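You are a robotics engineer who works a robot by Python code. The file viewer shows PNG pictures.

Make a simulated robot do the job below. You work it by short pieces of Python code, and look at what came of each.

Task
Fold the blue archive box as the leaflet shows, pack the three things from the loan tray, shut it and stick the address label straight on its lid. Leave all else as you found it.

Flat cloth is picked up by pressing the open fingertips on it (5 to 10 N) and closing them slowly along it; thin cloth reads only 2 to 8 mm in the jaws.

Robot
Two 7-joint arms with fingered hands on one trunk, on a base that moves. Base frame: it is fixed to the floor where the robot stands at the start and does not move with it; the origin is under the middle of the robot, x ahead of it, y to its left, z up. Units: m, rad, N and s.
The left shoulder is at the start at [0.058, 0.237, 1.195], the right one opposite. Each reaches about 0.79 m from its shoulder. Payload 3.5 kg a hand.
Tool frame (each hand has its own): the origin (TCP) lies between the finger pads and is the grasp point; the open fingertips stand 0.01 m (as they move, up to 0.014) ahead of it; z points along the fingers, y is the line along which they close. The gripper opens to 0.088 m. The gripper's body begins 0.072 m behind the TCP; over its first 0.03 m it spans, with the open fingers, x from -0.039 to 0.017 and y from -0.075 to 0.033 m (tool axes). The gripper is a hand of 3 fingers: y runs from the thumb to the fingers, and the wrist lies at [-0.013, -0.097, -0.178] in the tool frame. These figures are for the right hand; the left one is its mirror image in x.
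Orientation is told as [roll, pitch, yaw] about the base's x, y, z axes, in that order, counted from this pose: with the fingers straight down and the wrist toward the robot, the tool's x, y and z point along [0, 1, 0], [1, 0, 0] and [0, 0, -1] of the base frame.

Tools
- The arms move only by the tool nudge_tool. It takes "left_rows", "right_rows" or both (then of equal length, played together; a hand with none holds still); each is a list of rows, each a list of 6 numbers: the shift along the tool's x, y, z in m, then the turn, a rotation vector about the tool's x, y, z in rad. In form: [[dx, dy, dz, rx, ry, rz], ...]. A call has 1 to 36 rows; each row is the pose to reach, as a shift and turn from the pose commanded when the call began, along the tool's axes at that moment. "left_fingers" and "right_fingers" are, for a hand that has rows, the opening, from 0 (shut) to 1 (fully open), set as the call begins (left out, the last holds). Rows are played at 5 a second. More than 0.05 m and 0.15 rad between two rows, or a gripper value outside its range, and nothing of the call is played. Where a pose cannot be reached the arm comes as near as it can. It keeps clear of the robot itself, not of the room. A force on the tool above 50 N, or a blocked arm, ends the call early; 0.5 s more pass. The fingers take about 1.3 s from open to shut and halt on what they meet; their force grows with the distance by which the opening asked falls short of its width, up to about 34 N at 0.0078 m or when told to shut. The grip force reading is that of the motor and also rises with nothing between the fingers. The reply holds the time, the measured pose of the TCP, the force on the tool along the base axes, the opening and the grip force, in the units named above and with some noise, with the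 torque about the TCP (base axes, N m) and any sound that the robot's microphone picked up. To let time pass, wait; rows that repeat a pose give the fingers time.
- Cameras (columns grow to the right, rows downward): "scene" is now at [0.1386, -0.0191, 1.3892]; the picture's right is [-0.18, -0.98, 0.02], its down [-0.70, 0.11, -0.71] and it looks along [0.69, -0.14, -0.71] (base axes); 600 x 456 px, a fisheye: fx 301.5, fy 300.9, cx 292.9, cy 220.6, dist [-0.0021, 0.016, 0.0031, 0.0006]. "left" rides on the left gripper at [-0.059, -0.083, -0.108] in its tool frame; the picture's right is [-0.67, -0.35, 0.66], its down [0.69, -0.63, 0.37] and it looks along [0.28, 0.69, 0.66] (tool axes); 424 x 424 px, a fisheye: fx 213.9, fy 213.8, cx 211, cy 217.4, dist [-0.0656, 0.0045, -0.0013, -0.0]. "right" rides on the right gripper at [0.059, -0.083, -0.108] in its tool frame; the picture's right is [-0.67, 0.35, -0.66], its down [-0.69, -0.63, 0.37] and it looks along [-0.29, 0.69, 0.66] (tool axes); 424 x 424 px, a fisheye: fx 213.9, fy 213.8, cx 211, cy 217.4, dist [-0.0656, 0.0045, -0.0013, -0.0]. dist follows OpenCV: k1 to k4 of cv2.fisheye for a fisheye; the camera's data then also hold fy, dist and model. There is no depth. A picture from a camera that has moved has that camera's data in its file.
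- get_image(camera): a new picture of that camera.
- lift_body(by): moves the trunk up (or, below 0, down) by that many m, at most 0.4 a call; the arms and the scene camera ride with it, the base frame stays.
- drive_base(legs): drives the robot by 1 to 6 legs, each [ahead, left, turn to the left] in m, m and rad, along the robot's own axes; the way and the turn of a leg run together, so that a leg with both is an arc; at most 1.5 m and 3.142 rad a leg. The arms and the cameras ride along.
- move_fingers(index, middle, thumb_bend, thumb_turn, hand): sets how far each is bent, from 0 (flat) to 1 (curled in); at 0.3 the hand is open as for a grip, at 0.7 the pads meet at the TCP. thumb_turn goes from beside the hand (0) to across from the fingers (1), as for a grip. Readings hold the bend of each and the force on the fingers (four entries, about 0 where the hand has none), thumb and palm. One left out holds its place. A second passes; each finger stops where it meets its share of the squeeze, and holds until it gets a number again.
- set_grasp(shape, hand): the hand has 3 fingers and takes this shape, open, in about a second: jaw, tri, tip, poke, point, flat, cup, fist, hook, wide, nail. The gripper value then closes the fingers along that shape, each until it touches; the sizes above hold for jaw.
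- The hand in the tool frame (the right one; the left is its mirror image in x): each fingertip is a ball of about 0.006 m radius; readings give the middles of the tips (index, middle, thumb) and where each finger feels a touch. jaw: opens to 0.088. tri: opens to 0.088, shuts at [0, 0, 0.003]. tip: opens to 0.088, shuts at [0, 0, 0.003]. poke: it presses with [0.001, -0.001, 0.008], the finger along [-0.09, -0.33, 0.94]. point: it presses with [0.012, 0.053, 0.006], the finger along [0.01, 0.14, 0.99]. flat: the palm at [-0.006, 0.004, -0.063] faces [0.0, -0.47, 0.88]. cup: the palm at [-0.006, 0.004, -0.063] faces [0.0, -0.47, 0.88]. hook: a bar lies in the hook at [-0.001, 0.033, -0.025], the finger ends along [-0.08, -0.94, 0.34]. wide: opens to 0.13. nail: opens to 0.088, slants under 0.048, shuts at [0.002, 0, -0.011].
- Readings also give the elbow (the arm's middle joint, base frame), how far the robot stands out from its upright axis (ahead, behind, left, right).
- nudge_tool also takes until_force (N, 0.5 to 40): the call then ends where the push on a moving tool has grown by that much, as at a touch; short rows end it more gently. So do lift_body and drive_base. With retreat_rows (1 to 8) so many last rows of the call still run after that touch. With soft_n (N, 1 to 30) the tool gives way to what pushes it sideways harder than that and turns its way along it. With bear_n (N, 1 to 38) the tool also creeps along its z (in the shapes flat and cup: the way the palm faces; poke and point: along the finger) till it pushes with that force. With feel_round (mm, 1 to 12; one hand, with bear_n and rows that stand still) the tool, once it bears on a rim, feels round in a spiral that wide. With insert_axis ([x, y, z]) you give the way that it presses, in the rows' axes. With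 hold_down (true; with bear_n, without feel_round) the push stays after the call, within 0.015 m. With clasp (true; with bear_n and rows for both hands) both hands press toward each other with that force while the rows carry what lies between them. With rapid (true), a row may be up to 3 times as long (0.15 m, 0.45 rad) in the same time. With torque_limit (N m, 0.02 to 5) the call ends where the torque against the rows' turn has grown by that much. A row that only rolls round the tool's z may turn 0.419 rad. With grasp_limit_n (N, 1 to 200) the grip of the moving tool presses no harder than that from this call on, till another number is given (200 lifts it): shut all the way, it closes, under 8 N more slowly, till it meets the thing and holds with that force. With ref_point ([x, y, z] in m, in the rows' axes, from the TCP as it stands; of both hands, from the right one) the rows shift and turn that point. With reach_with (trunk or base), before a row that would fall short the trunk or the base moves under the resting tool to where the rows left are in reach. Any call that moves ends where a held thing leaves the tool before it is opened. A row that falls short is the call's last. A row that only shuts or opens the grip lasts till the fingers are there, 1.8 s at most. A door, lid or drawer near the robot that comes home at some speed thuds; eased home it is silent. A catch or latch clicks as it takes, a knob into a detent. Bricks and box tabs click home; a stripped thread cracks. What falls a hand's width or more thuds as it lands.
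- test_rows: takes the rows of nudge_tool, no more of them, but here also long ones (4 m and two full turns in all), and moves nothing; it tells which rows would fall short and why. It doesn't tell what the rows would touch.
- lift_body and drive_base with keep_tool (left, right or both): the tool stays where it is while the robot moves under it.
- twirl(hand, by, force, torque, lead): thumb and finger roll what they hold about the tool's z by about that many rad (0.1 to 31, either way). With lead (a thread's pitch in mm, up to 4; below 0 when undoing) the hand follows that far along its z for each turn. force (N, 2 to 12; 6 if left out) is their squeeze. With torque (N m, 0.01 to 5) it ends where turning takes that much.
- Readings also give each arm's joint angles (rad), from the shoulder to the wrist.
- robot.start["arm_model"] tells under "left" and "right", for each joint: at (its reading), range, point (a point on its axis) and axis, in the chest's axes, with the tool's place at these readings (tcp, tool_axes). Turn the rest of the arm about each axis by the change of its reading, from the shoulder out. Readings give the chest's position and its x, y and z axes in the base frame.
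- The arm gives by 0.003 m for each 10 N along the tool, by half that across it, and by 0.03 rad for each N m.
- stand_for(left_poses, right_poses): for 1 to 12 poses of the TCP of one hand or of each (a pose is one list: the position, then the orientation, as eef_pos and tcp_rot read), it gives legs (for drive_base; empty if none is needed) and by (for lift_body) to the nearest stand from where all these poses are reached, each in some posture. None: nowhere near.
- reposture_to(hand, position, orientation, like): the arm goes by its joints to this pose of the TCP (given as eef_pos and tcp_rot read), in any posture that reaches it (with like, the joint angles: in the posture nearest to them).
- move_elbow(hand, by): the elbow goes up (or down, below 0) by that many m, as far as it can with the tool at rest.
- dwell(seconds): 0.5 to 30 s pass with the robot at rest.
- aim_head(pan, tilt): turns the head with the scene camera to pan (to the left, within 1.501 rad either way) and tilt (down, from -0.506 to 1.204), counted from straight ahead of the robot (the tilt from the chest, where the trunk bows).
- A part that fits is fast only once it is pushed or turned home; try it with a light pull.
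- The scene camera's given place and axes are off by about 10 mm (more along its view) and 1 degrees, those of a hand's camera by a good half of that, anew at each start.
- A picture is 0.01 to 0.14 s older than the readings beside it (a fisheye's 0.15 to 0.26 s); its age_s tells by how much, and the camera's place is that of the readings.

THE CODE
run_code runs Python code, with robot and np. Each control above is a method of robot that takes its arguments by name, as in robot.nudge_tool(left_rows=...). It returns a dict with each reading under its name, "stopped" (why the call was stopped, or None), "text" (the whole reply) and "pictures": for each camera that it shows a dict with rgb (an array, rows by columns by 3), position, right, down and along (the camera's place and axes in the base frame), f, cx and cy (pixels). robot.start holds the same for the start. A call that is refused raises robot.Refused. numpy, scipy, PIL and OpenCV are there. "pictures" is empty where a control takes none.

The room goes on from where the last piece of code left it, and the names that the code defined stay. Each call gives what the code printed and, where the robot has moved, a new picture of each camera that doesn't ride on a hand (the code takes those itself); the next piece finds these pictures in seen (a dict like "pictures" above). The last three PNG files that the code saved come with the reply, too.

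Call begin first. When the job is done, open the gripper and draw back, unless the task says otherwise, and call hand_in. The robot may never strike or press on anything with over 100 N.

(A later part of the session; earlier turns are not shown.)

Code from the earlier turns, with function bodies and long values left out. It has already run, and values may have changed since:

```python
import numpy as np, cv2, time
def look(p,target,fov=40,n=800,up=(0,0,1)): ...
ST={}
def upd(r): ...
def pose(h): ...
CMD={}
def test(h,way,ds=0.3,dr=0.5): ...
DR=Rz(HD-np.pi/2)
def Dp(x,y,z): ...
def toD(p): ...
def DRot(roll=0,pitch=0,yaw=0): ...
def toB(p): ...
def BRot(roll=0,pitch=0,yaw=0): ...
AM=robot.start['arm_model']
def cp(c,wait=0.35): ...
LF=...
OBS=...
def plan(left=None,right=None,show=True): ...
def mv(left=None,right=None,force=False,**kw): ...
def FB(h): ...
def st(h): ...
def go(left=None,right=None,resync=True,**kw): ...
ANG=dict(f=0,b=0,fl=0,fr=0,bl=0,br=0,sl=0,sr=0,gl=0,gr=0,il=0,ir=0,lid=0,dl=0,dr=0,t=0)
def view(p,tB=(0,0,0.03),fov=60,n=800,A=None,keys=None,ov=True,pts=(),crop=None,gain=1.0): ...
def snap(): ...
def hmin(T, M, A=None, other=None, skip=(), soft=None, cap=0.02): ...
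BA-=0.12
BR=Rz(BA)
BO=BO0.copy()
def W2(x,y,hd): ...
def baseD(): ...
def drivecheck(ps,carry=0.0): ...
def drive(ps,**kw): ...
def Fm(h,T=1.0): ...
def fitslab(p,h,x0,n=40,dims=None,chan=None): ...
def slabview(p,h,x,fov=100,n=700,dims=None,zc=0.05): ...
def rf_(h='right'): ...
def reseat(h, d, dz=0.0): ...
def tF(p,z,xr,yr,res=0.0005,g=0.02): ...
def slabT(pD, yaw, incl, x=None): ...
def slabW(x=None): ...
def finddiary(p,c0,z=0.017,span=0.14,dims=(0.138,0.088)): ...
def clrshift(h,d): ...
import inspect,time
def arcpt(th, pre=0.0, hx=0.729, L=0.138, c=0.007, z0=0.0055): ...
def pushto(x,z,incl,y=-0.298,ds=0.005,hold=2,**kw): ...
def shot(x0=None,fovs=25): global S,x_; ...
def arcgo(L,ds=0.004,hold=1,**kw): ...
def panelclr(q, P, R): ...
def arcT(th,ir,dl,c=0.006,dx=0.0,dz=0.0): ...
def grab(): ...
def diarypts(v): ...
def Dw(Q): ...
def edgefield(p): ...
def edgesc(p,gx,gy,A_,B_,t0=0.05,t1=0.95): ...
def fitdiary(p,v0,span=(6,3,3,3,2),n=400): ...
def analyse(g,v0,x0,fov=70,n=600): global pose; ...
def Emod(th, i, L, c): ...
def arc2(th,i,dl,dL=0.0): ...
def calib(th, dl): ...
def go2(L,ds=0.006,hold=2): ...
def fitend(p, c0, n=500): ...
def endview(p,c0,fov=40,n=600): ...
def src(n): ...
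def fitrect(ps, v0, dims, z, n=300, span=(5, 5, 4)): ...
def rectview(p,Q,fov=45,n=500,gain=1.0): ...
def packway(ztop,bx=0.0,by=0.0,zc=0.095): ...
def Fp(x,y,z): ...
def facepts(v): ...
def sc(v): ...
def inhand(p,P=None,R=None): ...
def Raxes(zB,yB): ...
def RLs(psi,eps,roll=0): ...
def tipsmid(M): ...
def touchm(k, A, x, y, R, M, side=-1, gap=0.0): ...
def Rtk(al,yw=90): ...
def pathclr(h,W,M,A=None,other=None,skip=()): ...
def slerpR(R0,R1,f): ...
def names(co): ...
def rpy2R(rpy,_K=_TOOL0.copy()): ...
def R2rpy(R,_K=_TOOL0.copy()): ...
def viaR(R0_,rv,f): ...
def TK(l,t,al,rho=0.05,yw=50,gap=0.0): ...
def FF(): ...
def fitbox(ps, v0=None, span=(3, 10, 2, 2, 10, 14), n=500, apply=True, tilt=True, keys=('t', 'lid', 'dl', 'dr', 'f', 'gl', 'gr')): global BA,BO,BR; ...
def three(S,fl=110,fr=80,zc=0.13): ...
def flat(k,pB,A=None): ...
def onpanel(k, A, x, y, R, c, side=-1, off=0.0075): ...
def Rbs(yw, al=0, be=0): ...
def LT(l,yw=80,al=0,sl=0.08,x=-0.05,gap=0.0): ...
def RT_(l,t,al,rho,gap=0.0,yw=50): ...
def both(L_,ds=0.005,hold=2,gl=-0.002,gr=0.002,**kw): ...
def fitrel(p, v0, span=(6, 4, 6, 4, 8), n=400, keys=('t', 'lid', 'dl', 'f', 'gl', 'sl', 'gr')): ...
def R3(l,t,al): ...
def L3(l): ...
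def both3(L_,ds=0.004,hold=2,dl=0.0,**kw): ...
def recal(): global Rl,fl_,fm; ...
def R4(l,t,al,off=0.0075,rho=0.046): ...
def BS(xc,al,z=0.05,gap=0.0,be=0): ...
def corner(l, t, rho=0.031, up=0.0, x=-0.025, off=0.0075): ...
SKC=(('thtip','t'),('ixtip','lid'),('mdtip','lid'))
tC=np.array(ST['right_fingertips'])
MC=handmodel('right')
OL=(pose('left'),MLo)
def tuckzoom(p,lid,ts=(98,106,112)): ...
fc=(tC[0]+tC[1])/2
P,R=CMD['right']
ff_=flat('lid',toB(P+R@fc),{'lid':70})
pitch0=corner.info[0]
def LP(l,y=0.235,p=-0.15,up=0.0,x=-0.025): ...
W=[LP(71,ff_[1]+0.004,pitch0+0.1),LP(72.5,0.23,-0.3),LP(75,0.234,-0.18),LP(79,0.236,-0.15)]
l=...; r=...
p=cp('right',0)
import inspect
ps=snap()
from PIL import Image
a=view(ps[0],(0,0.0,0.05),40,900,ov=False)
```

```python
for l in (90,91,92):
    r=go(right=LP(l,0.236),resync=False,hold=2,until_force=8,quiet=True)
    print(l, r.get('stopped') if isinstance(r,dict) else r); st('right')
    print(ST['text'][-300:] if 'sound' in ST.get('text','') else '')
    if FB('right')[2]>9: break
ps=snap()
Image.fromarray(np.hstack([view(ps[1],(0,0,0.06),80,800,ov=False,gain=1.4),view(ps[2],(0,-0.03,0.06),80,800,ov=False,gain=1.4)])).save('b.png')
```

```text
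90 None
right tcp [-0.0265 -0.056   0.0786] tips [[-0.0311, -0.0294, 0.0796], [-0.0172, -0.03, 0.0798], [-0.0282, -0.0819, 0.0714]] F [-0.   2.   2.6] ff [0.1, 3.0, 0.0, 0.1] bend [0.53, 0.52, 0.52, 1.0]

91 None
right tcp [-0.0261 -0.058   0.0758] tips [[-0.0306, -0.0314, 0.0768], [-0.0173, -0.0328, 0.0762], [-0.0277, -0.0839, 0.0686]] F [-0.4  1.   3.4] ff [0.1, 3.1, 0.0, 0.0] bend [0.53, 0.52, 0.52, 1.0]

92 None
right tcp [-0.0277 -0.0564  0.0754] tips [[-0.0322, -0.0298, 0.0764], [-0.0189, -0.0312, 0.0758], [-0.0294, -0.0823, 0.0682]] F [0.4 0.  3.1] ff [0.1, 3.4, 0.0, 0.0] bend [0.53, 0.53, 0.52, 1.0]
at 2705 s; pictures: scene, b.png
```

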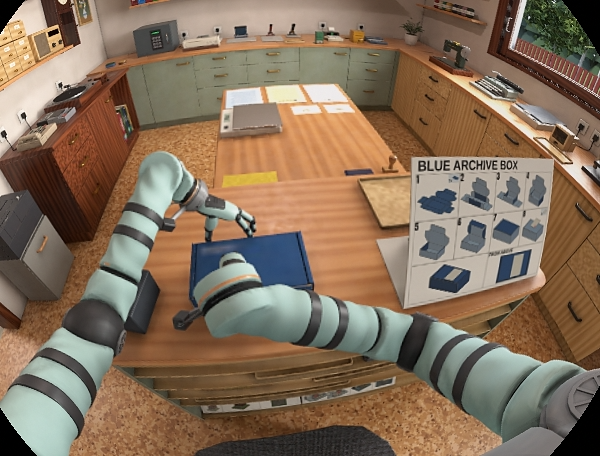

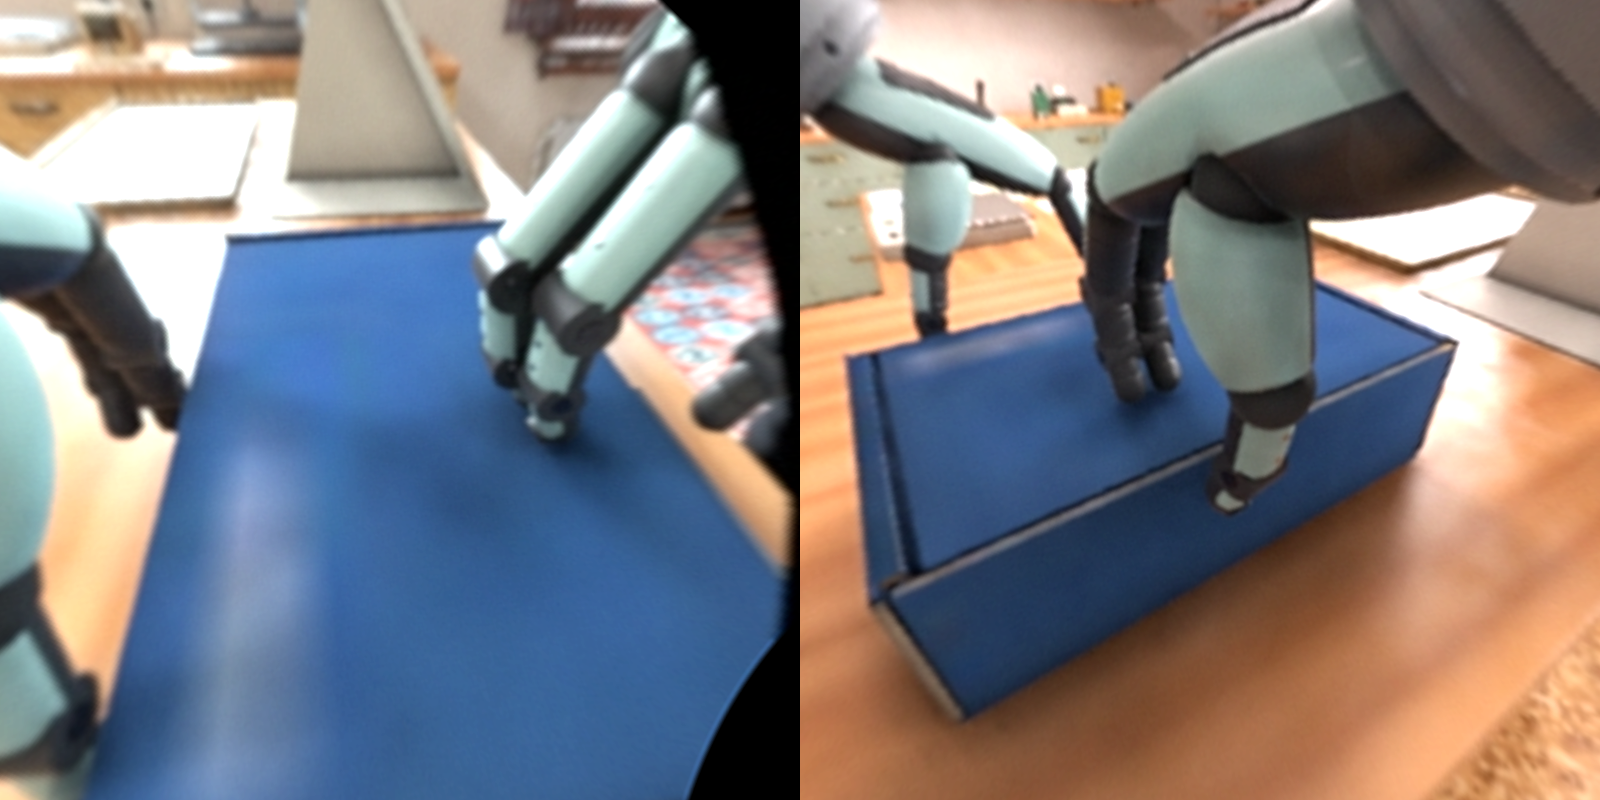

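```python
for l in (93,94,95):
    r=go(right=LP(l,0.236),resync=False,hold=2,until_force=8,quiet=True)
    print(l, r.get('stopped') if isinstance(r,dict) else r); st('right')
    if FB('right')[2]>6: break
print(r['text'][-900:])
ps=snap()
Image.fromarray(np.hstack([view(ps[1],(0,0,0.06),80,800,ov=False,gain=1.4),view(ps[2],(0,-0.03,0.06),80,800,ov=False,gain=1.4)])).save('b.png')
```

```text
93 None
right tcp [-0.0267 -0.0563  0.0727] tips [[-0.0313, -0.0298, 0.0737], [-0.018, -0.0311, 0.073], [-0.0283, -0.0822, 0.0656]] F [-0.7 -0.  -0.5] ff [0.1, 0.1, 0.0, 0.0] bend [0.53, 0.53, 0.52, 1.0]
94 None
right tcp [-0.0254 -0.0566  0.0709] tips [[-0.03, -0.03, 0.0719], [-0.0163, -0.0301, 0.0709], [-0.0271, -0.0825, 0.0637]] F [-0.6 -0.7  5.3] ff [0.0, 4.9, 0.0, 0.0] bend [0.53, 0.52, 0.52, 1.0]
95 None
right tcp [-0.026  -0.0567  0.0711] tips [[-0.0306, -0.0301, 0.0722], [-0.0166, -0.0308, 0.0721], [-0.0276, -0.0826, 0.0638]] F [-2.4  1.3  6.6] ff [0.0, 7.2, 0.1, 0.0] bend [0.53, 0.52, 0.52, 1.0]
_rot: [0.002, -0.158, 1.8]
right_ft_force: [-2.6, 0.7, 6.6]
right_mean force: [-1.3, -0.13, 6.97]
right_moment: [0.19, 0.0, 0.09]
right_width: 0.0405
right_grasp_force: 0.0
right_shape: jaw
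right_bend: [0.53, 0.52, 0.52, 1.0]
right_finger forces: [0.0, 7.2, 0.1, 0.0, 0.0, 0.1]
right_fingertips: [[0.0047, 0.0264, 0.0031], [-0.0093, 0.0258, 0.0031], [0.0015, -0.0267, 0.0031]]
right_touch: [-, [-0.0086, 0.0248, 0.0098], -]
right_joint angles: [0.798, 0.154, -0.908, 1.939, 0.805, -2.337, 1.981]
right_elbow: [1.0922, -0.2561, 0.9908]
right joints allow a turn about the tool's z of: [0.524, -4.538]
trunk travel left (down, up): [-0.284, 0.17]
robot x, y, heading: [0.9255, -0.5588, 1.811]
stands out: [0.636, 0.246, 0.308, 0.309]
chest position: [0.9268, -0.5645, 1.2106]
chest axes: [[-0.238, 0.968, -0.0799], [-0.9711, -0.2388, -0.0006], [-0.0197, 0.0775, 0.9968]]
head pan, tilt: [-0.152, 0.698]
at 2708 s; pictures: scene, b.png
```

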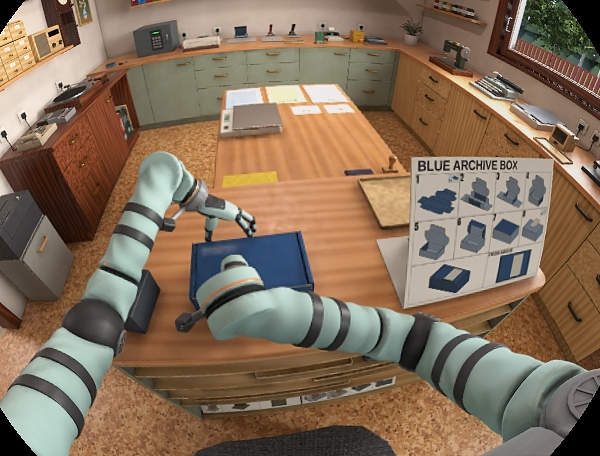

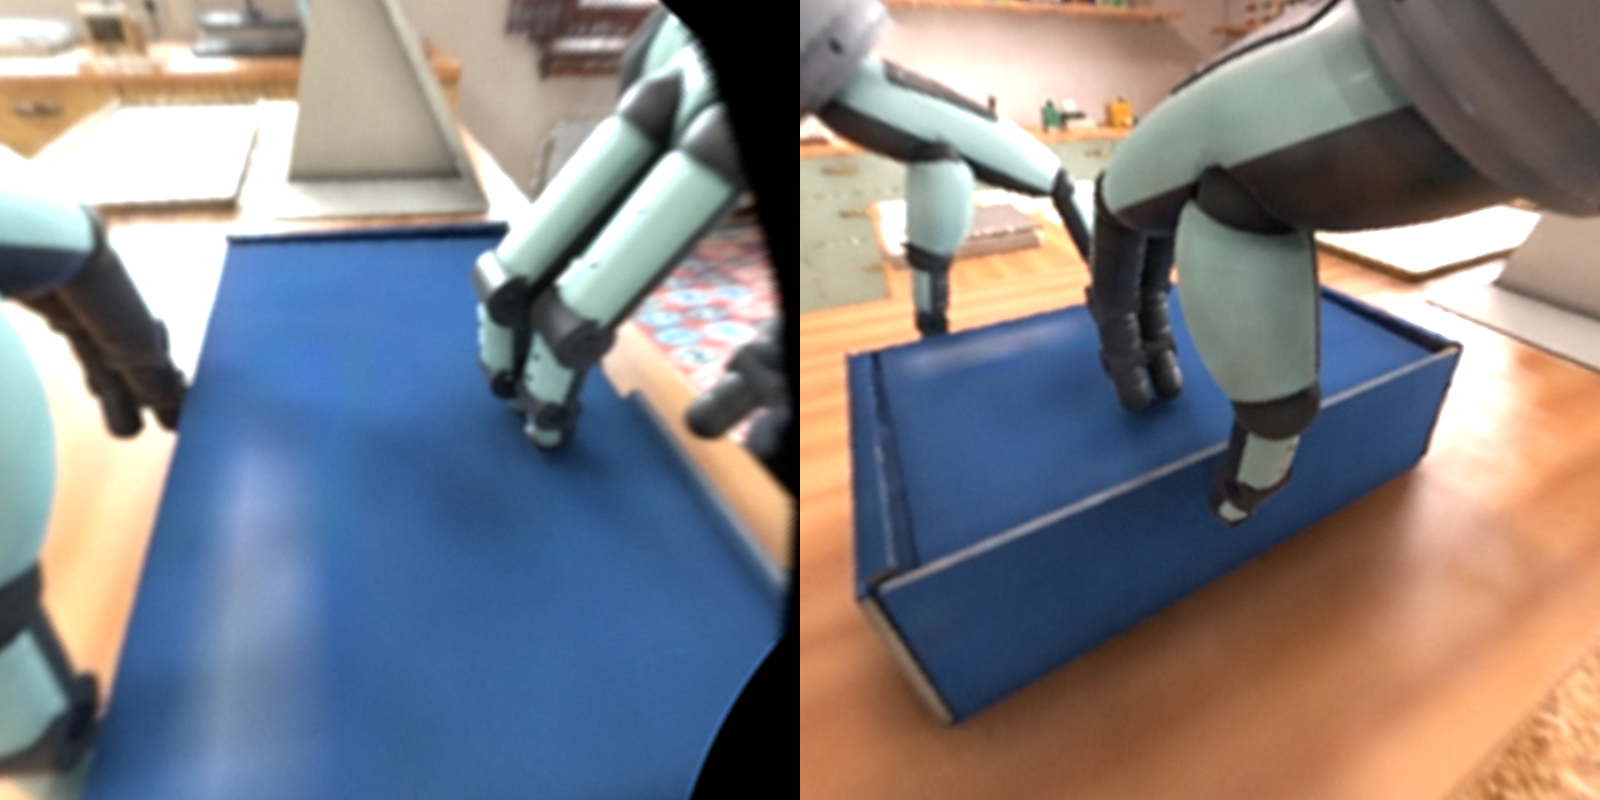

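```python
for l in (93,91,89):
    r=go(right=LP(l,0.236),resync=False,hold=2,quiet=True)
    st('right')
r=go(right=LP(89,0.236,up=0.02),resync=False,hold=2,quiet=True); st('right')
upd(robot.dwell(seconds=3))
ps=snap()
Image.fromarray(np.hstack([view(ps[1],(0,0,0.06),80,800,ov=False,gain=1.4),view(ps[2],(0,-0.03,0.06),80,800,ov=False,gain=1.4)])).save('b.png')
```

```text
right tcp [-0.025  -0.0574  0.0724] tips [[-0.0294, -0.0325, 0.073], [-0.0153, -0.0319, 0.0713], [-0.0267, -0.0833, 0.0653]] F [ 0.3 -0.6  1.1] ff [0.0, 1.3, 0.0, 0.0] bend [0.53, 0.52, 0.52, 1.0]
right tcp [-0.026  -0.0568  0.0756] tips [[-0.0305, -0.032, 0.0761], [-0.0169, -0.0302, 0.0768], [-0.0276, -0.0827, 0.0686]] F [ 0.3 -0.3  0.1] ff [0.0, 0.1, 0.0, 0.0] bend [0.53, 0.52, 0.52, 1.0]
right tcp [-0.0257 -0.0571  0.0797] tips [[-0.0302, -0.0323, 0.0802], [-0.0166, -0.0305, 0.0809], [-0.0274, -0.083, 0.0727]] F [-0.  -0.2  0.3] ff [0.0, 0.0, 0.0, 0.1] bend [0.53, 0.52, 0.52, 1.0]
right tcp [-0.0263 -0.0566  0.0999] tips [[-0.0316, -0.0304, 0.101], [-0.0173, -0.03, 0.1011], [-0.028, -0.0826, 0.0929]] F [ 0.3 -0.2  0.8] ff [0.1, 0.1, 0.0, 0.1] bend [0.53, 0.52, 0.52, 1.0]
at 2714 s; pictures: scene, b.png
```

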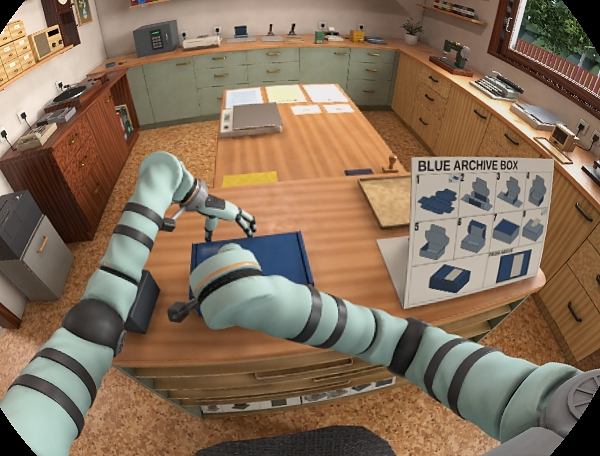

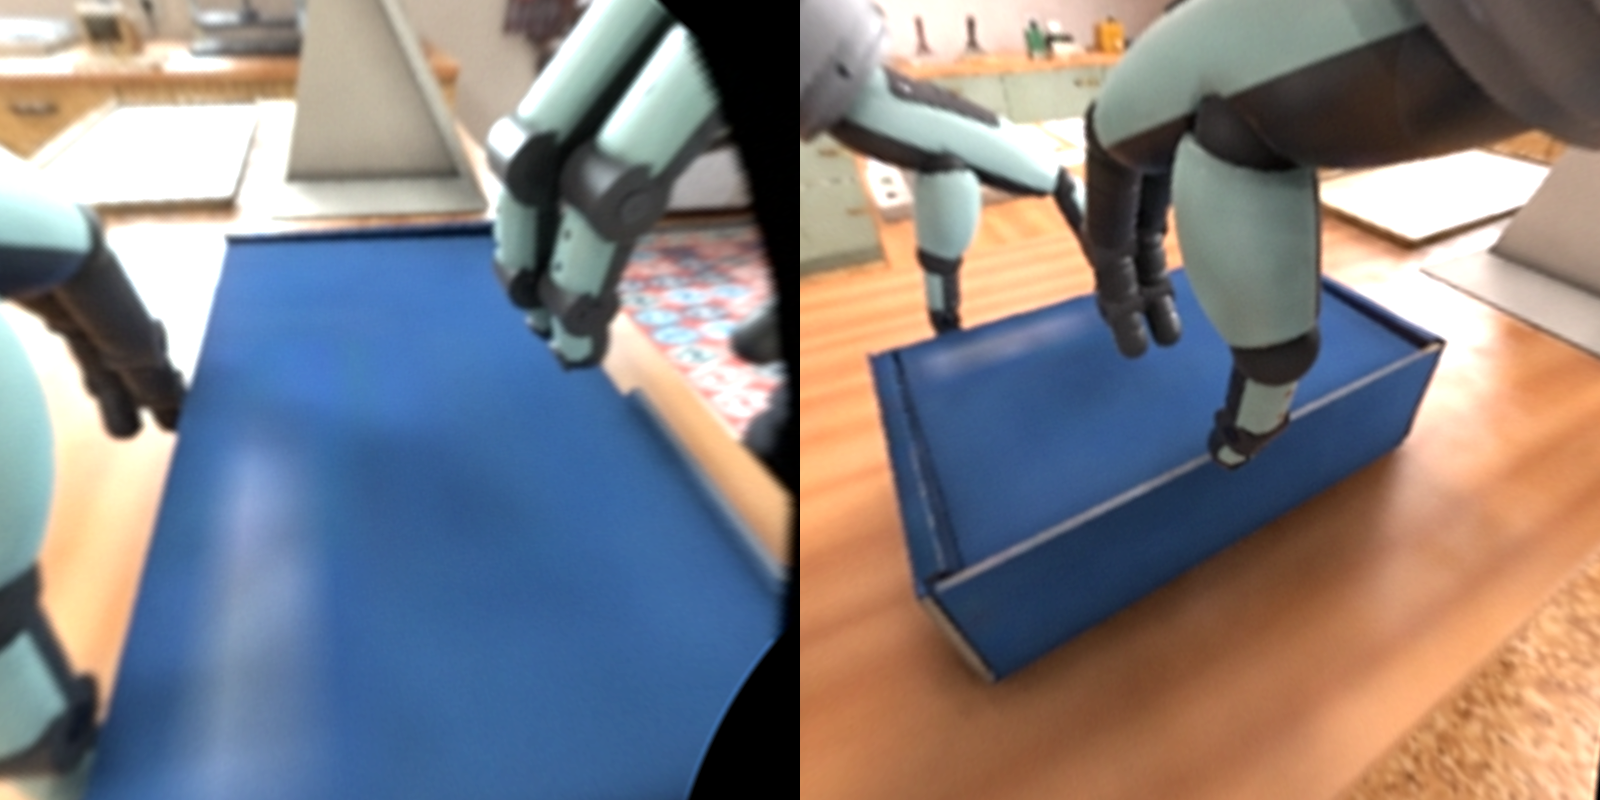

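```python
ANG['lid']=92.5; ANG['t']=90
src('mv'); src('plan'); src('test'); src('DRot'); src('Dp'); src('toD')
for h in ('left','right'):
    p,R=pose(h); print(h,toD(p),(DR.T@R).round(2), ST[h+'_joint angles'])
```

```text
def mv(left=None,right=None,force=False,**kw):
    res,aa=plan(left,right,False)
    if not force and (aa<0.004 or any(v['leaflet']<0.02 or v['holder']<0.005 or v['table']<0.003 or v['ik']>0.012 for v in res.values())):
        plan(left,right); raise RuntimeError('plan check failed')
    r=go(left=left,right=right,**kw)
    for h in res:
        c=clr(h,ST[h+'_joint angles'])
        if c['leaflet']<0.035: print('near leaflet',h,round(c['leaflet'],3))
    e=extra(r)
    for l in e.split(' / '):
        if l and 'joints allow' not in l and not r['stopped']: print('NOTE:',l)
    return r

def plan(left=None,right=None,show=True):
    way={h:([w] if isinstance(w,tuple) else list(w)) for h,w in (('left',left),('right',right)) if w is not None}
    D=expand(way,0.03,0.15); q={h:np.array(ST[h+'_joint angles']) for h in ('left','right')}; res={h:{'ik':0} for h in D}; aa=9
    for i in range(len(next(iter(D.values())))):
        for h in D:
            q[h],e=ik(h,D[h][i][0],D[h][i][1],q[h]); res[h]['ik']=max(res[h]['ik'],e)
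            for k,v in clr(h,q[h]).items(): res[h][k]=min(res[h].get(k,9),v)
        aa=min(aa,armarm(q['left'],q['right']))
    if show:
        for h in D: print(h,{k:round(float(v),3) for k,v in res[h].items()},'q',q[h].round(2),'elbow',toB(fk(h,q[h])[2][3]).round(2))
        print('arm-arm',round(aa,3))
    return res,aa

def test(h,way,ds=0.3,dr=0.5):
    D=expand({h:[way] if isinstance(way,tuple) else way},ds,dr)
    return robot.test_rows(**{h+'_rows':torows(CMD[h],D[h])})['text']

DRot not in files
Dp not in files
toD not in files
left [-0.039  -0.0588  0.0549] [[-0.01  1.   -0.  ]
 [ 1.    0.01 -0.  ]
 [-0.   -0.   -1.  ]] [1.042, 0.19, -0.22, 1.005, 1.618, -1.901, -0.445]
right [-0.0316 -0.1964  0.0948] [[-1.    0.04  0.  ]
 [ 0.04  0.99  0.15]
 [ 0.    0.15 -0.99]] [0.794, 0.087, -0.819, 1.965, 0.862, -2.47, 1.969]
at 2714 s; pictures: none, as the robot has not moved
```

```python
pl,Rl=pose('left'); pr_,Rr=pose('right')
dl=toD(pl); dr_=toD(pr_)
WL=[(Dp(dl[0],dl[1]+0.008,dl[2]+0.003),Rl),(Dp(dl[0],dl[1]+0.01,0.16),Rl)]
plan(left=WL)
r=mv(left=WL,until_force=10,quiet=True); print(r['stopped'])
WR=[(Dp(-0.03,-0.20,0.15),Rr),(Dp(0.12,-0.33,0.17),DRot(0,-0.15,0.0))]
plan(right=WR); print(test('right',WR,0.03,0.14)[:400])
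```

```text
left {'ik': 0.0, 'leaflet': 0.3, 'holder': 0.065, 'table': 0.11} q [ 1.23  0.24 -0.2   0.98  1.79 -2.08 -0.24] elbow [-0.23 -0.15  0.24]
arm-arm 0.079
None
right {'ik': 0.067, 'leaflet': 0.129, 'holder': 0.186, 'table': 0.09} q [ 0.33 -0.36 -0.48  2.47  0.52 -2.82  1.23] elbow [ 0.12 -0.37  0.06]
arm-arm 0.095
right hand would fall short: row 7, 8, 9 (row 7: joint 4, 7 at its end (1 is at the shoulder); short by 0.02 m and 0.0 rad; the last pose is in reach with the trunk moved by 0.15 m; with reach_with the robot looks for a place from which the rows are in reach)
right fingertips at the last pose, as now bent (base frame): [[0.961, -0.213, 1.055], [0.975, -0.21, 1.055], [0.98, -0.262, 1.047]]
at 2720 s; pictures: scene
```

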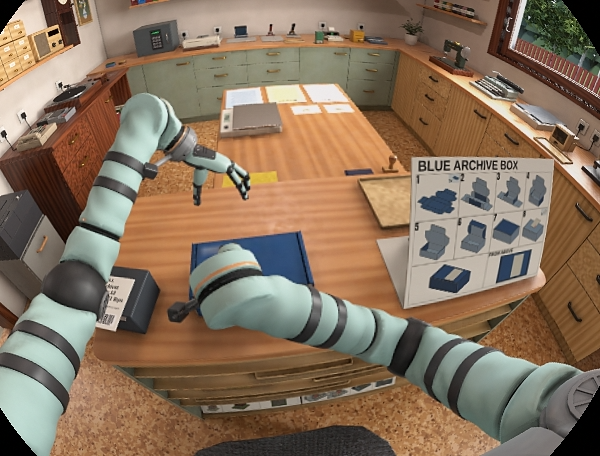

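```python
r=mv(right=(Dp(-0.01,-0.19,0.16),Rr),until_force=10,quiet=True); print(r['stopped'])
print(baseD())
print(drivecheck([W2(-0.01,-0.80,1.546)]))
print(drivecheck([W2(-0.01,-0.80,1.546),W2(-0.13,-0.80,1.546)]))
```

```text
None
[-0.01  -0.628  1.546]
[{'leaflet': 0.152, 'holder': 0.122, 'box': 0.08, 'base': 0.045}]
[{'leaflet': 0.152, 'holder': 0.122, 'box': 0.08, 'base': 0.045}, {'leaflet': 0.28, 'holder': 0.09, 'box': 0.082, 'base': 0.203}]
at 2723 s; pictures: scene
```

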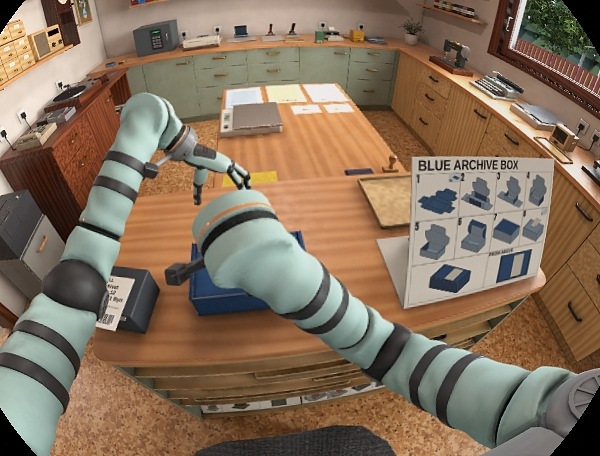

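```python
r=drive([W2(-0.01,-0.81,1.546)])
for h in ('left','right'): print(h,toD(pose(h)[0]))
ps=snap()
Image.fromarray(look(ps[0],Dp(-0.13,-0.15,0.05),60,1000)).save('a.png')
Image.fromarray(np.hstack([cv2.resize(ps[1]['rgb'],(800,800)),cv2.resize(ps[2]['rgb'],(800,800))])).save('b.png')
```

```text
base D [-0.009 -0.816  1.547] None
left [-0.0418 -0.2336  0.1617]
right [-0.0139 -0.3735  0.1632]
at 2725 s; pictures: scene, a.png, b.png
```

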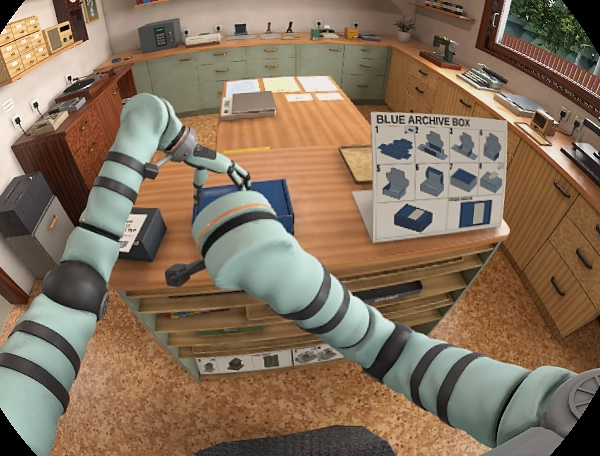

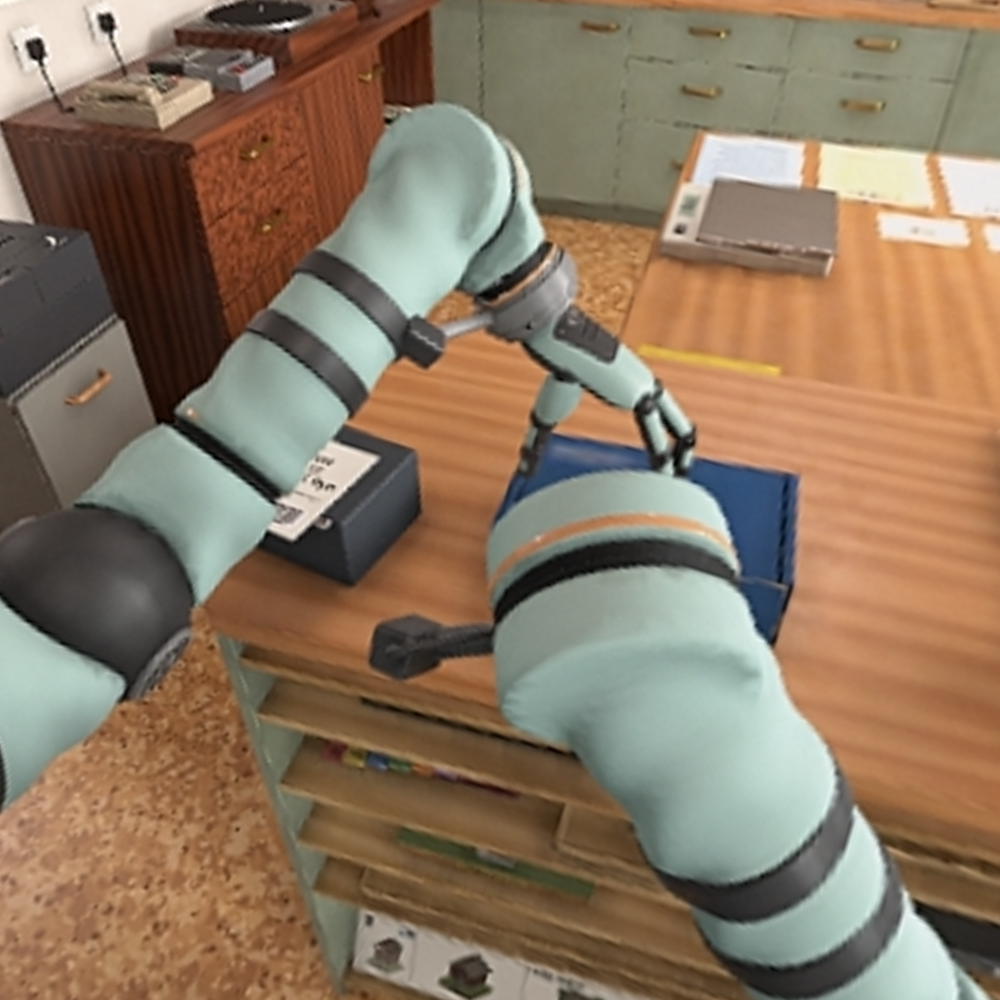

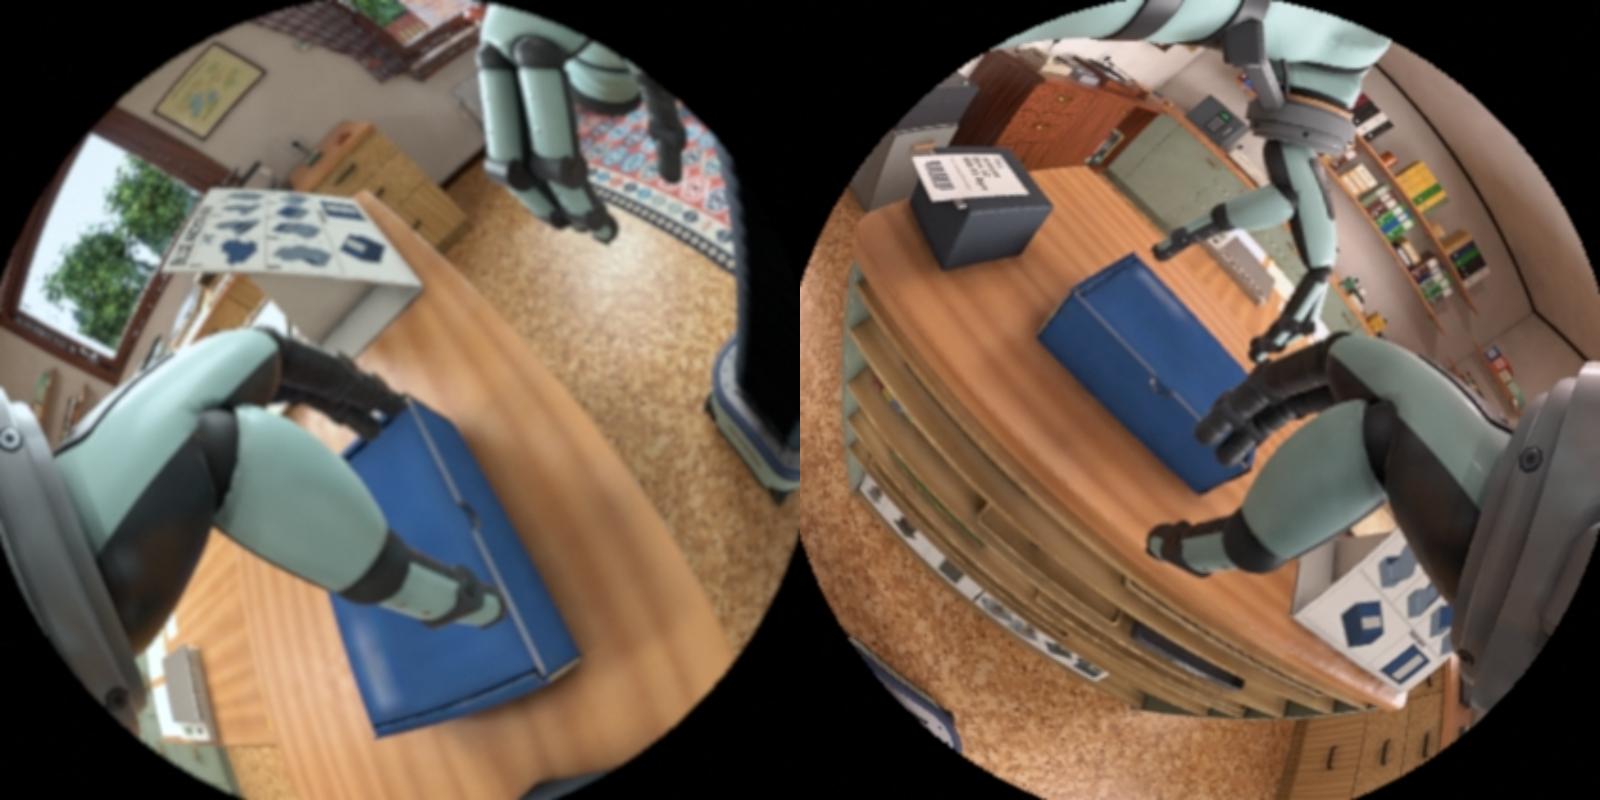

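```python
def RD(z,y):
    z=np.array(z,float); z/=np.linalg.norm(z); y=np.array(y,float); y-=z*(y@z); y/=np.linalg.norm(y); return DR@np.c_[np.cross(y,z),y,z]
def Rlev(az,tilt=0):
    a=np.radians(az); t=np.radians(tilt); return RD([np.cos(a)*np.cos(t),np.sin(a)*np.cos(t),-np.sin(t)],[0,0,1])
WR=[(Dp(0.13,-0.36,0.16),DRot(0,-0.3,0.0))]
plan(right=WR); print(test('right',WR,0.03,0.14)[:300])
WL=[(Dp(-0.18,-0.28,0.17),DRot(0,-0.5,-0.8)),(Dp(-0.31,-0.33,0.15),Rlev(76,20)),(Dp(-0.315,-0.32,0.075),Rlev(76,0))]
plan(left=WL); print(test('left',WL,0.03,0.14)[:600])
print(ST['trunk travel left (down, up)'], [ (k,AM['left'][k]) for k in ('range',)])
```

```text
right {'ik': 0.0, 'leaflet': 0.227, 'holder': 0.293, 'table': 0.223} q [ 0.68  0.55 -0.51  2.34  1.   -2.26  1.68] elbow [ 0.37 -0.43  0.13]
arm-arm 0.09
every row is in reach
right fingertips at the last pose, as now bent (base frame): [[0.978, -0.239, 1.051], [0.992, -0.235, 1.051], [0.996, -0.287, 1.035]]
left {'ik': 0.0, 'leaflet': 0.33, 'holder': 0.147, 'table': 0.112} q [ 0.18 -0.18  0.71  1.55  2.53 -1.26 -1.75] elbow [-0.19 -0.59  0.03]
arm-arm 0.087
every row is in reach
left fingertips at the last pose, as now bent (base frame): [[0.555, -0.337, 1.005], [0.54, -0.337, 1.004], [0.55, -0.338, 0.913]]
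[-0.285, 0.17] [('range', [[-1.15192, 2.96706], [-0.40143, 2.56563], [-2.56563, 2.56563], [0.03491, 2.51327], [-2.86234, 2.86234], [-2.86234, 2.86234], [-3.00197, 3.00197]])]
at 2725 s; pictures: scene
```

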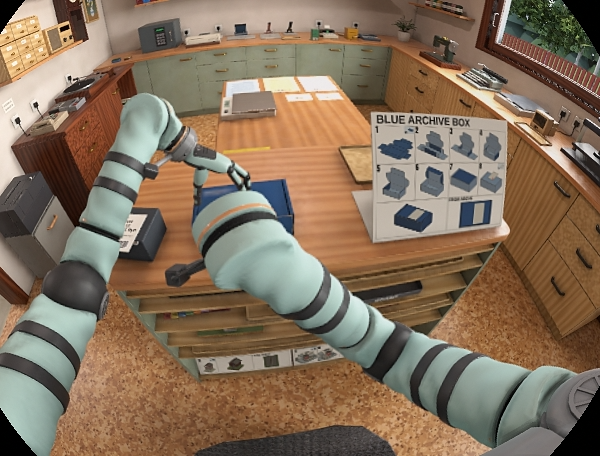

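```python
r=mv(right=WR,quiet=True); print(r['stopped'])
r=mv(left=[(Dp(-0.18,-0.30,0.18),DRot(0,-0.5,-0.8)),(Dp(-0.31,-0.35,0.17),Rlev(76,30))],quiet=True); print(r['stopped'])
r=upd(robot.aim_head(pan=0.25,tilt=0.6))
ps=snap()
Image.fromarray(look(ps[0],Dp(-0.14,-0.17,0.05),50,1000)).save('a.png')
Image.fromarray(np.hstack([look(ps[1],Dp(-0.29,-0.19,0.06),60,800),look(ps[2],Dp(-0.29,-0.19,0.06),30,800)])).save('b.png')
```

```text
None
None
at 2731 s; pictures: scene, a.png, b.png
```

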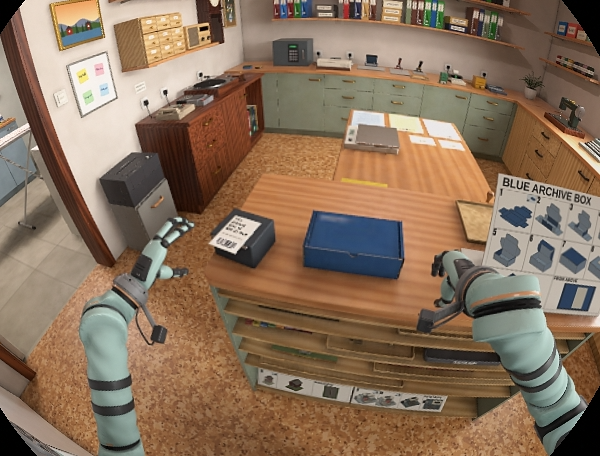

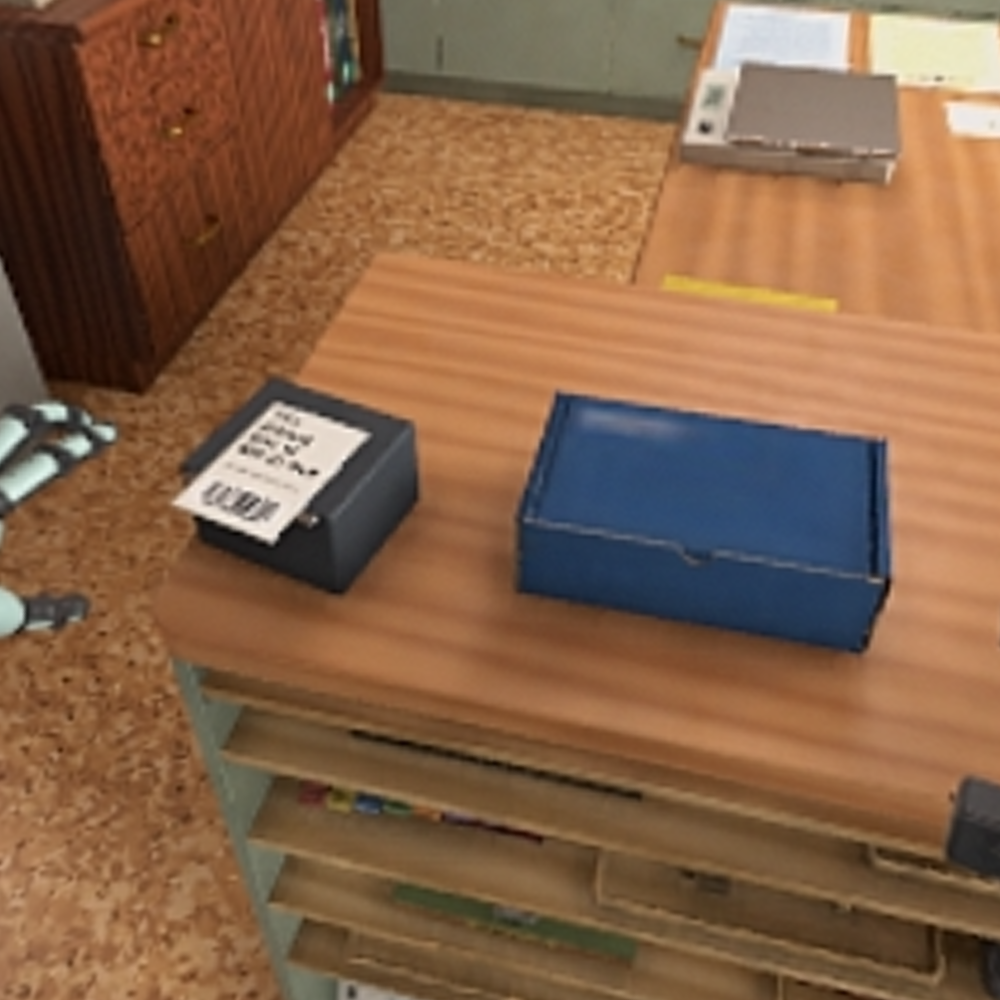

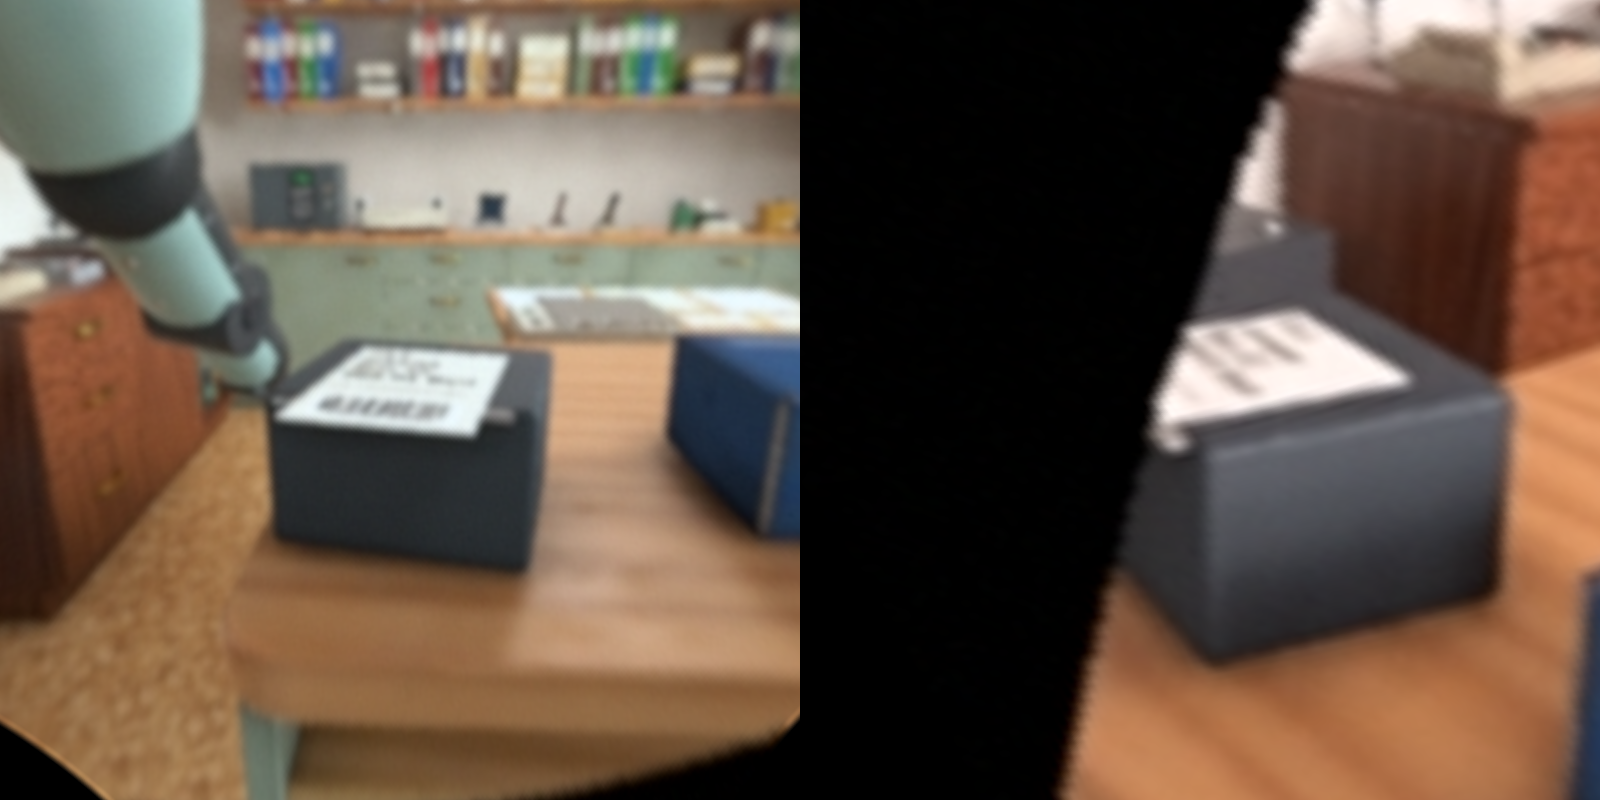

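```python
P=toD(OBS['leaflet'][0]); L=np.array([toD(q) for q in OBS['leaflet']]); print(L.min(0),L.max(0))
import glob; print(sorted(glob.glob('*.png'))[:80])
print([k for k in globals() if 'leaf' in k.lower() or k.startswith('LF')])
```

```text
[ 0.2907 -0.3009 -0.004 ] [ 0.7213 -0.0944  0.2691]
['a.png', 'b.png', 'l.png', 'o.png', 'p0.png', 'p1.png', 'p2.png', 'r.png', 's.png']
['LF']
at 2731 s; pictures: none, as the robot has not moved
```

```python
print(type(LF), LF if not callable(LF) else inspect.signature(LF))
r=upd(robot.aim_head(pan=-0.6,tilt=0.45))
ims=[]
for i in range(4):
    p=cp('scene',0.3); ims.append(look(p,Dp(0.50,-0.25,0.10),42,1100).astype(float))
Image.fromarray(np.mean(ims,0).astype(np.uint8)).save('a.png')
```

```text
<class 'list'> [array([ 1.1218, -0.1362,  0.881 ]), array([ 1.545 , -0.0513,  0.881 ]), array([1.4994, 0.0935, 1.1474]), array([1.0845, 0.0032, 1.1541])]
at 2733 s; pictures: scene, a.png
```

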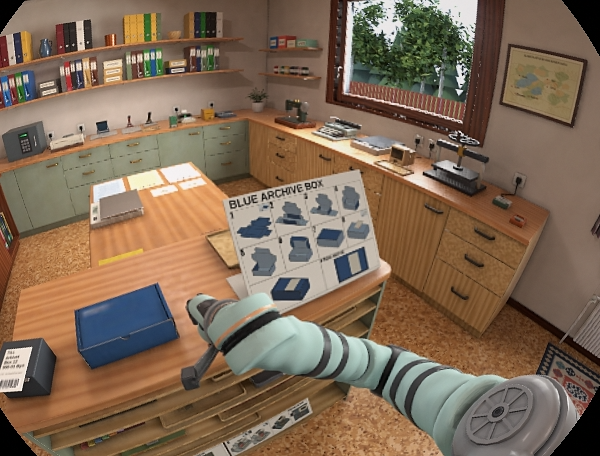

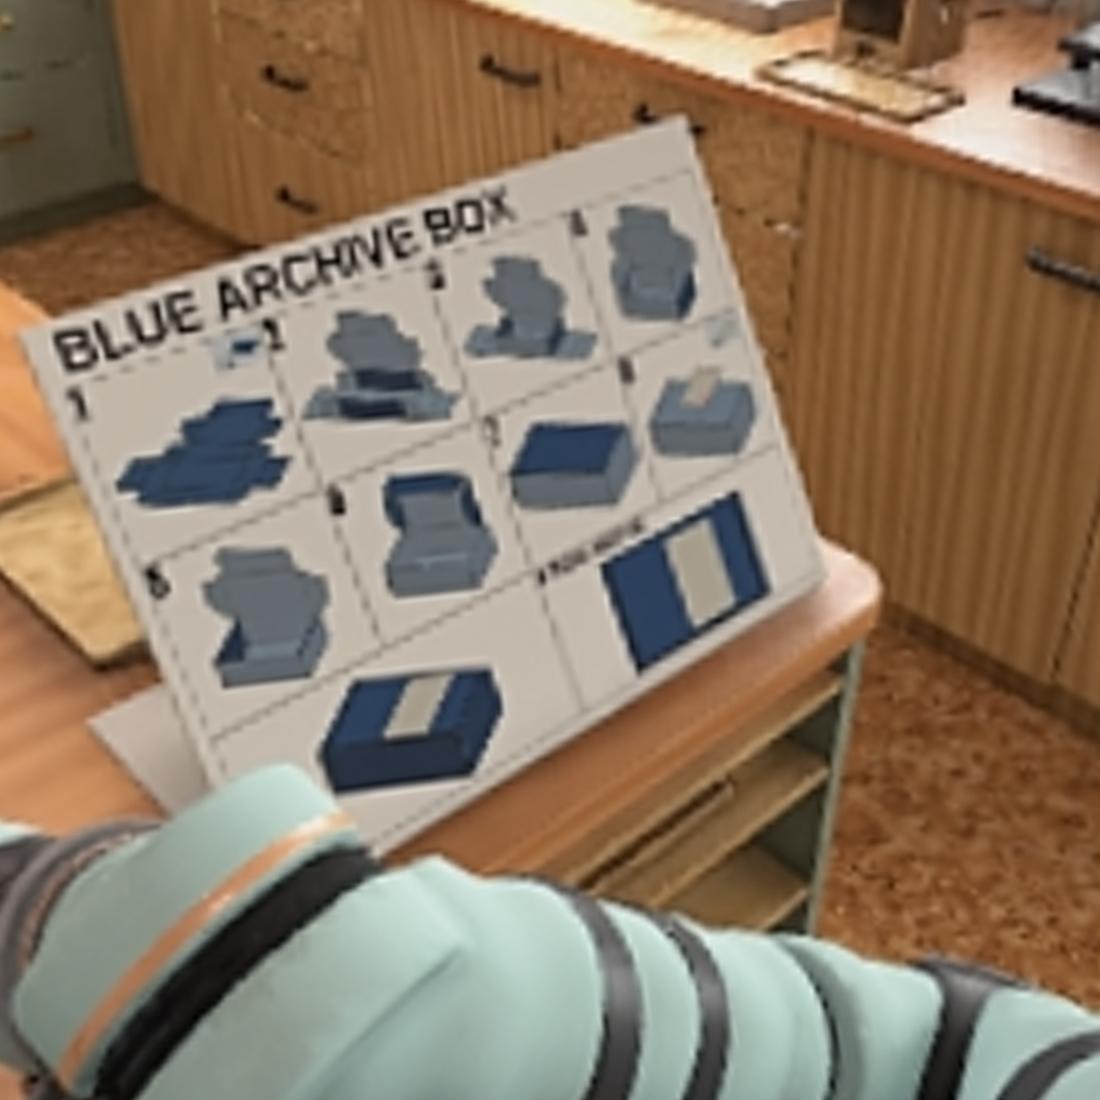

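```python
r=upd(robot.aim_head(pan=0.3,tilt=0.6))
LV=[]
views=[(Dp(-0.32,-0.30,0.17),Rlev(76,50)),(Dp(-0.33,-0.22,0.15),Rlev(76,65)),(Dp(-0.33,-0.31,0.14),Rlev(76,25))]
for W in views:
    plan(left=W); print(test('left',W,0.03,0.14)[:60])
    r=mv(left=W,quiet=True,hold=1); LV.append(cp('left',0.5))
pS=cp('scene',0)
Image.fromarray(np.hstack([look(p,Dp(-0.287,-0.195,0.07),60,600) for p in LV])).save('a.png')
print([toD(p['position']) for p in LV])
```

```text
left {'ik': 0.0, 'leaflet': 0.617, 'holder': 0.173, 'table': 0.222} q [ 0.25  0.32  0.4   2.16  1.08 -1.32  0.12] elbow [-0.32 -0.56  0.05]
arm-arm 0.331
every row is in reach
left fingertips at the last pose, as n
left {'ik': 0.0, 'leaflet': 0.6, 'holder': 0.125, 'table': 0.202} q [ 0.53  0.49  0.25  1.78  1.07 -1.46  0.26] elbow [-0.36 -0.48  0.1 ]
arm-arm 0.337
every row is in reach
left fingertips at the last pose, as n
left {'ik': 0.0, 'leaflet': 0.606, 'holder': 0.126, 'table': 0.171} q [-0.01  0.31  0.3   2.01  1.55 -0.47 -0.85] elbow [-0.32 -0.64  0.04]
arm-arm 0.352
every row is in reach
left fingertips at the last pose, as n
[array([-0.2937, -0.4428,  0.2024]), array([-0.3023, -0.346 ,  0.2134]), array([-0.3072, -0.4501,  0.1135])]
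at 2739 s; pictures: scene, a.png
```

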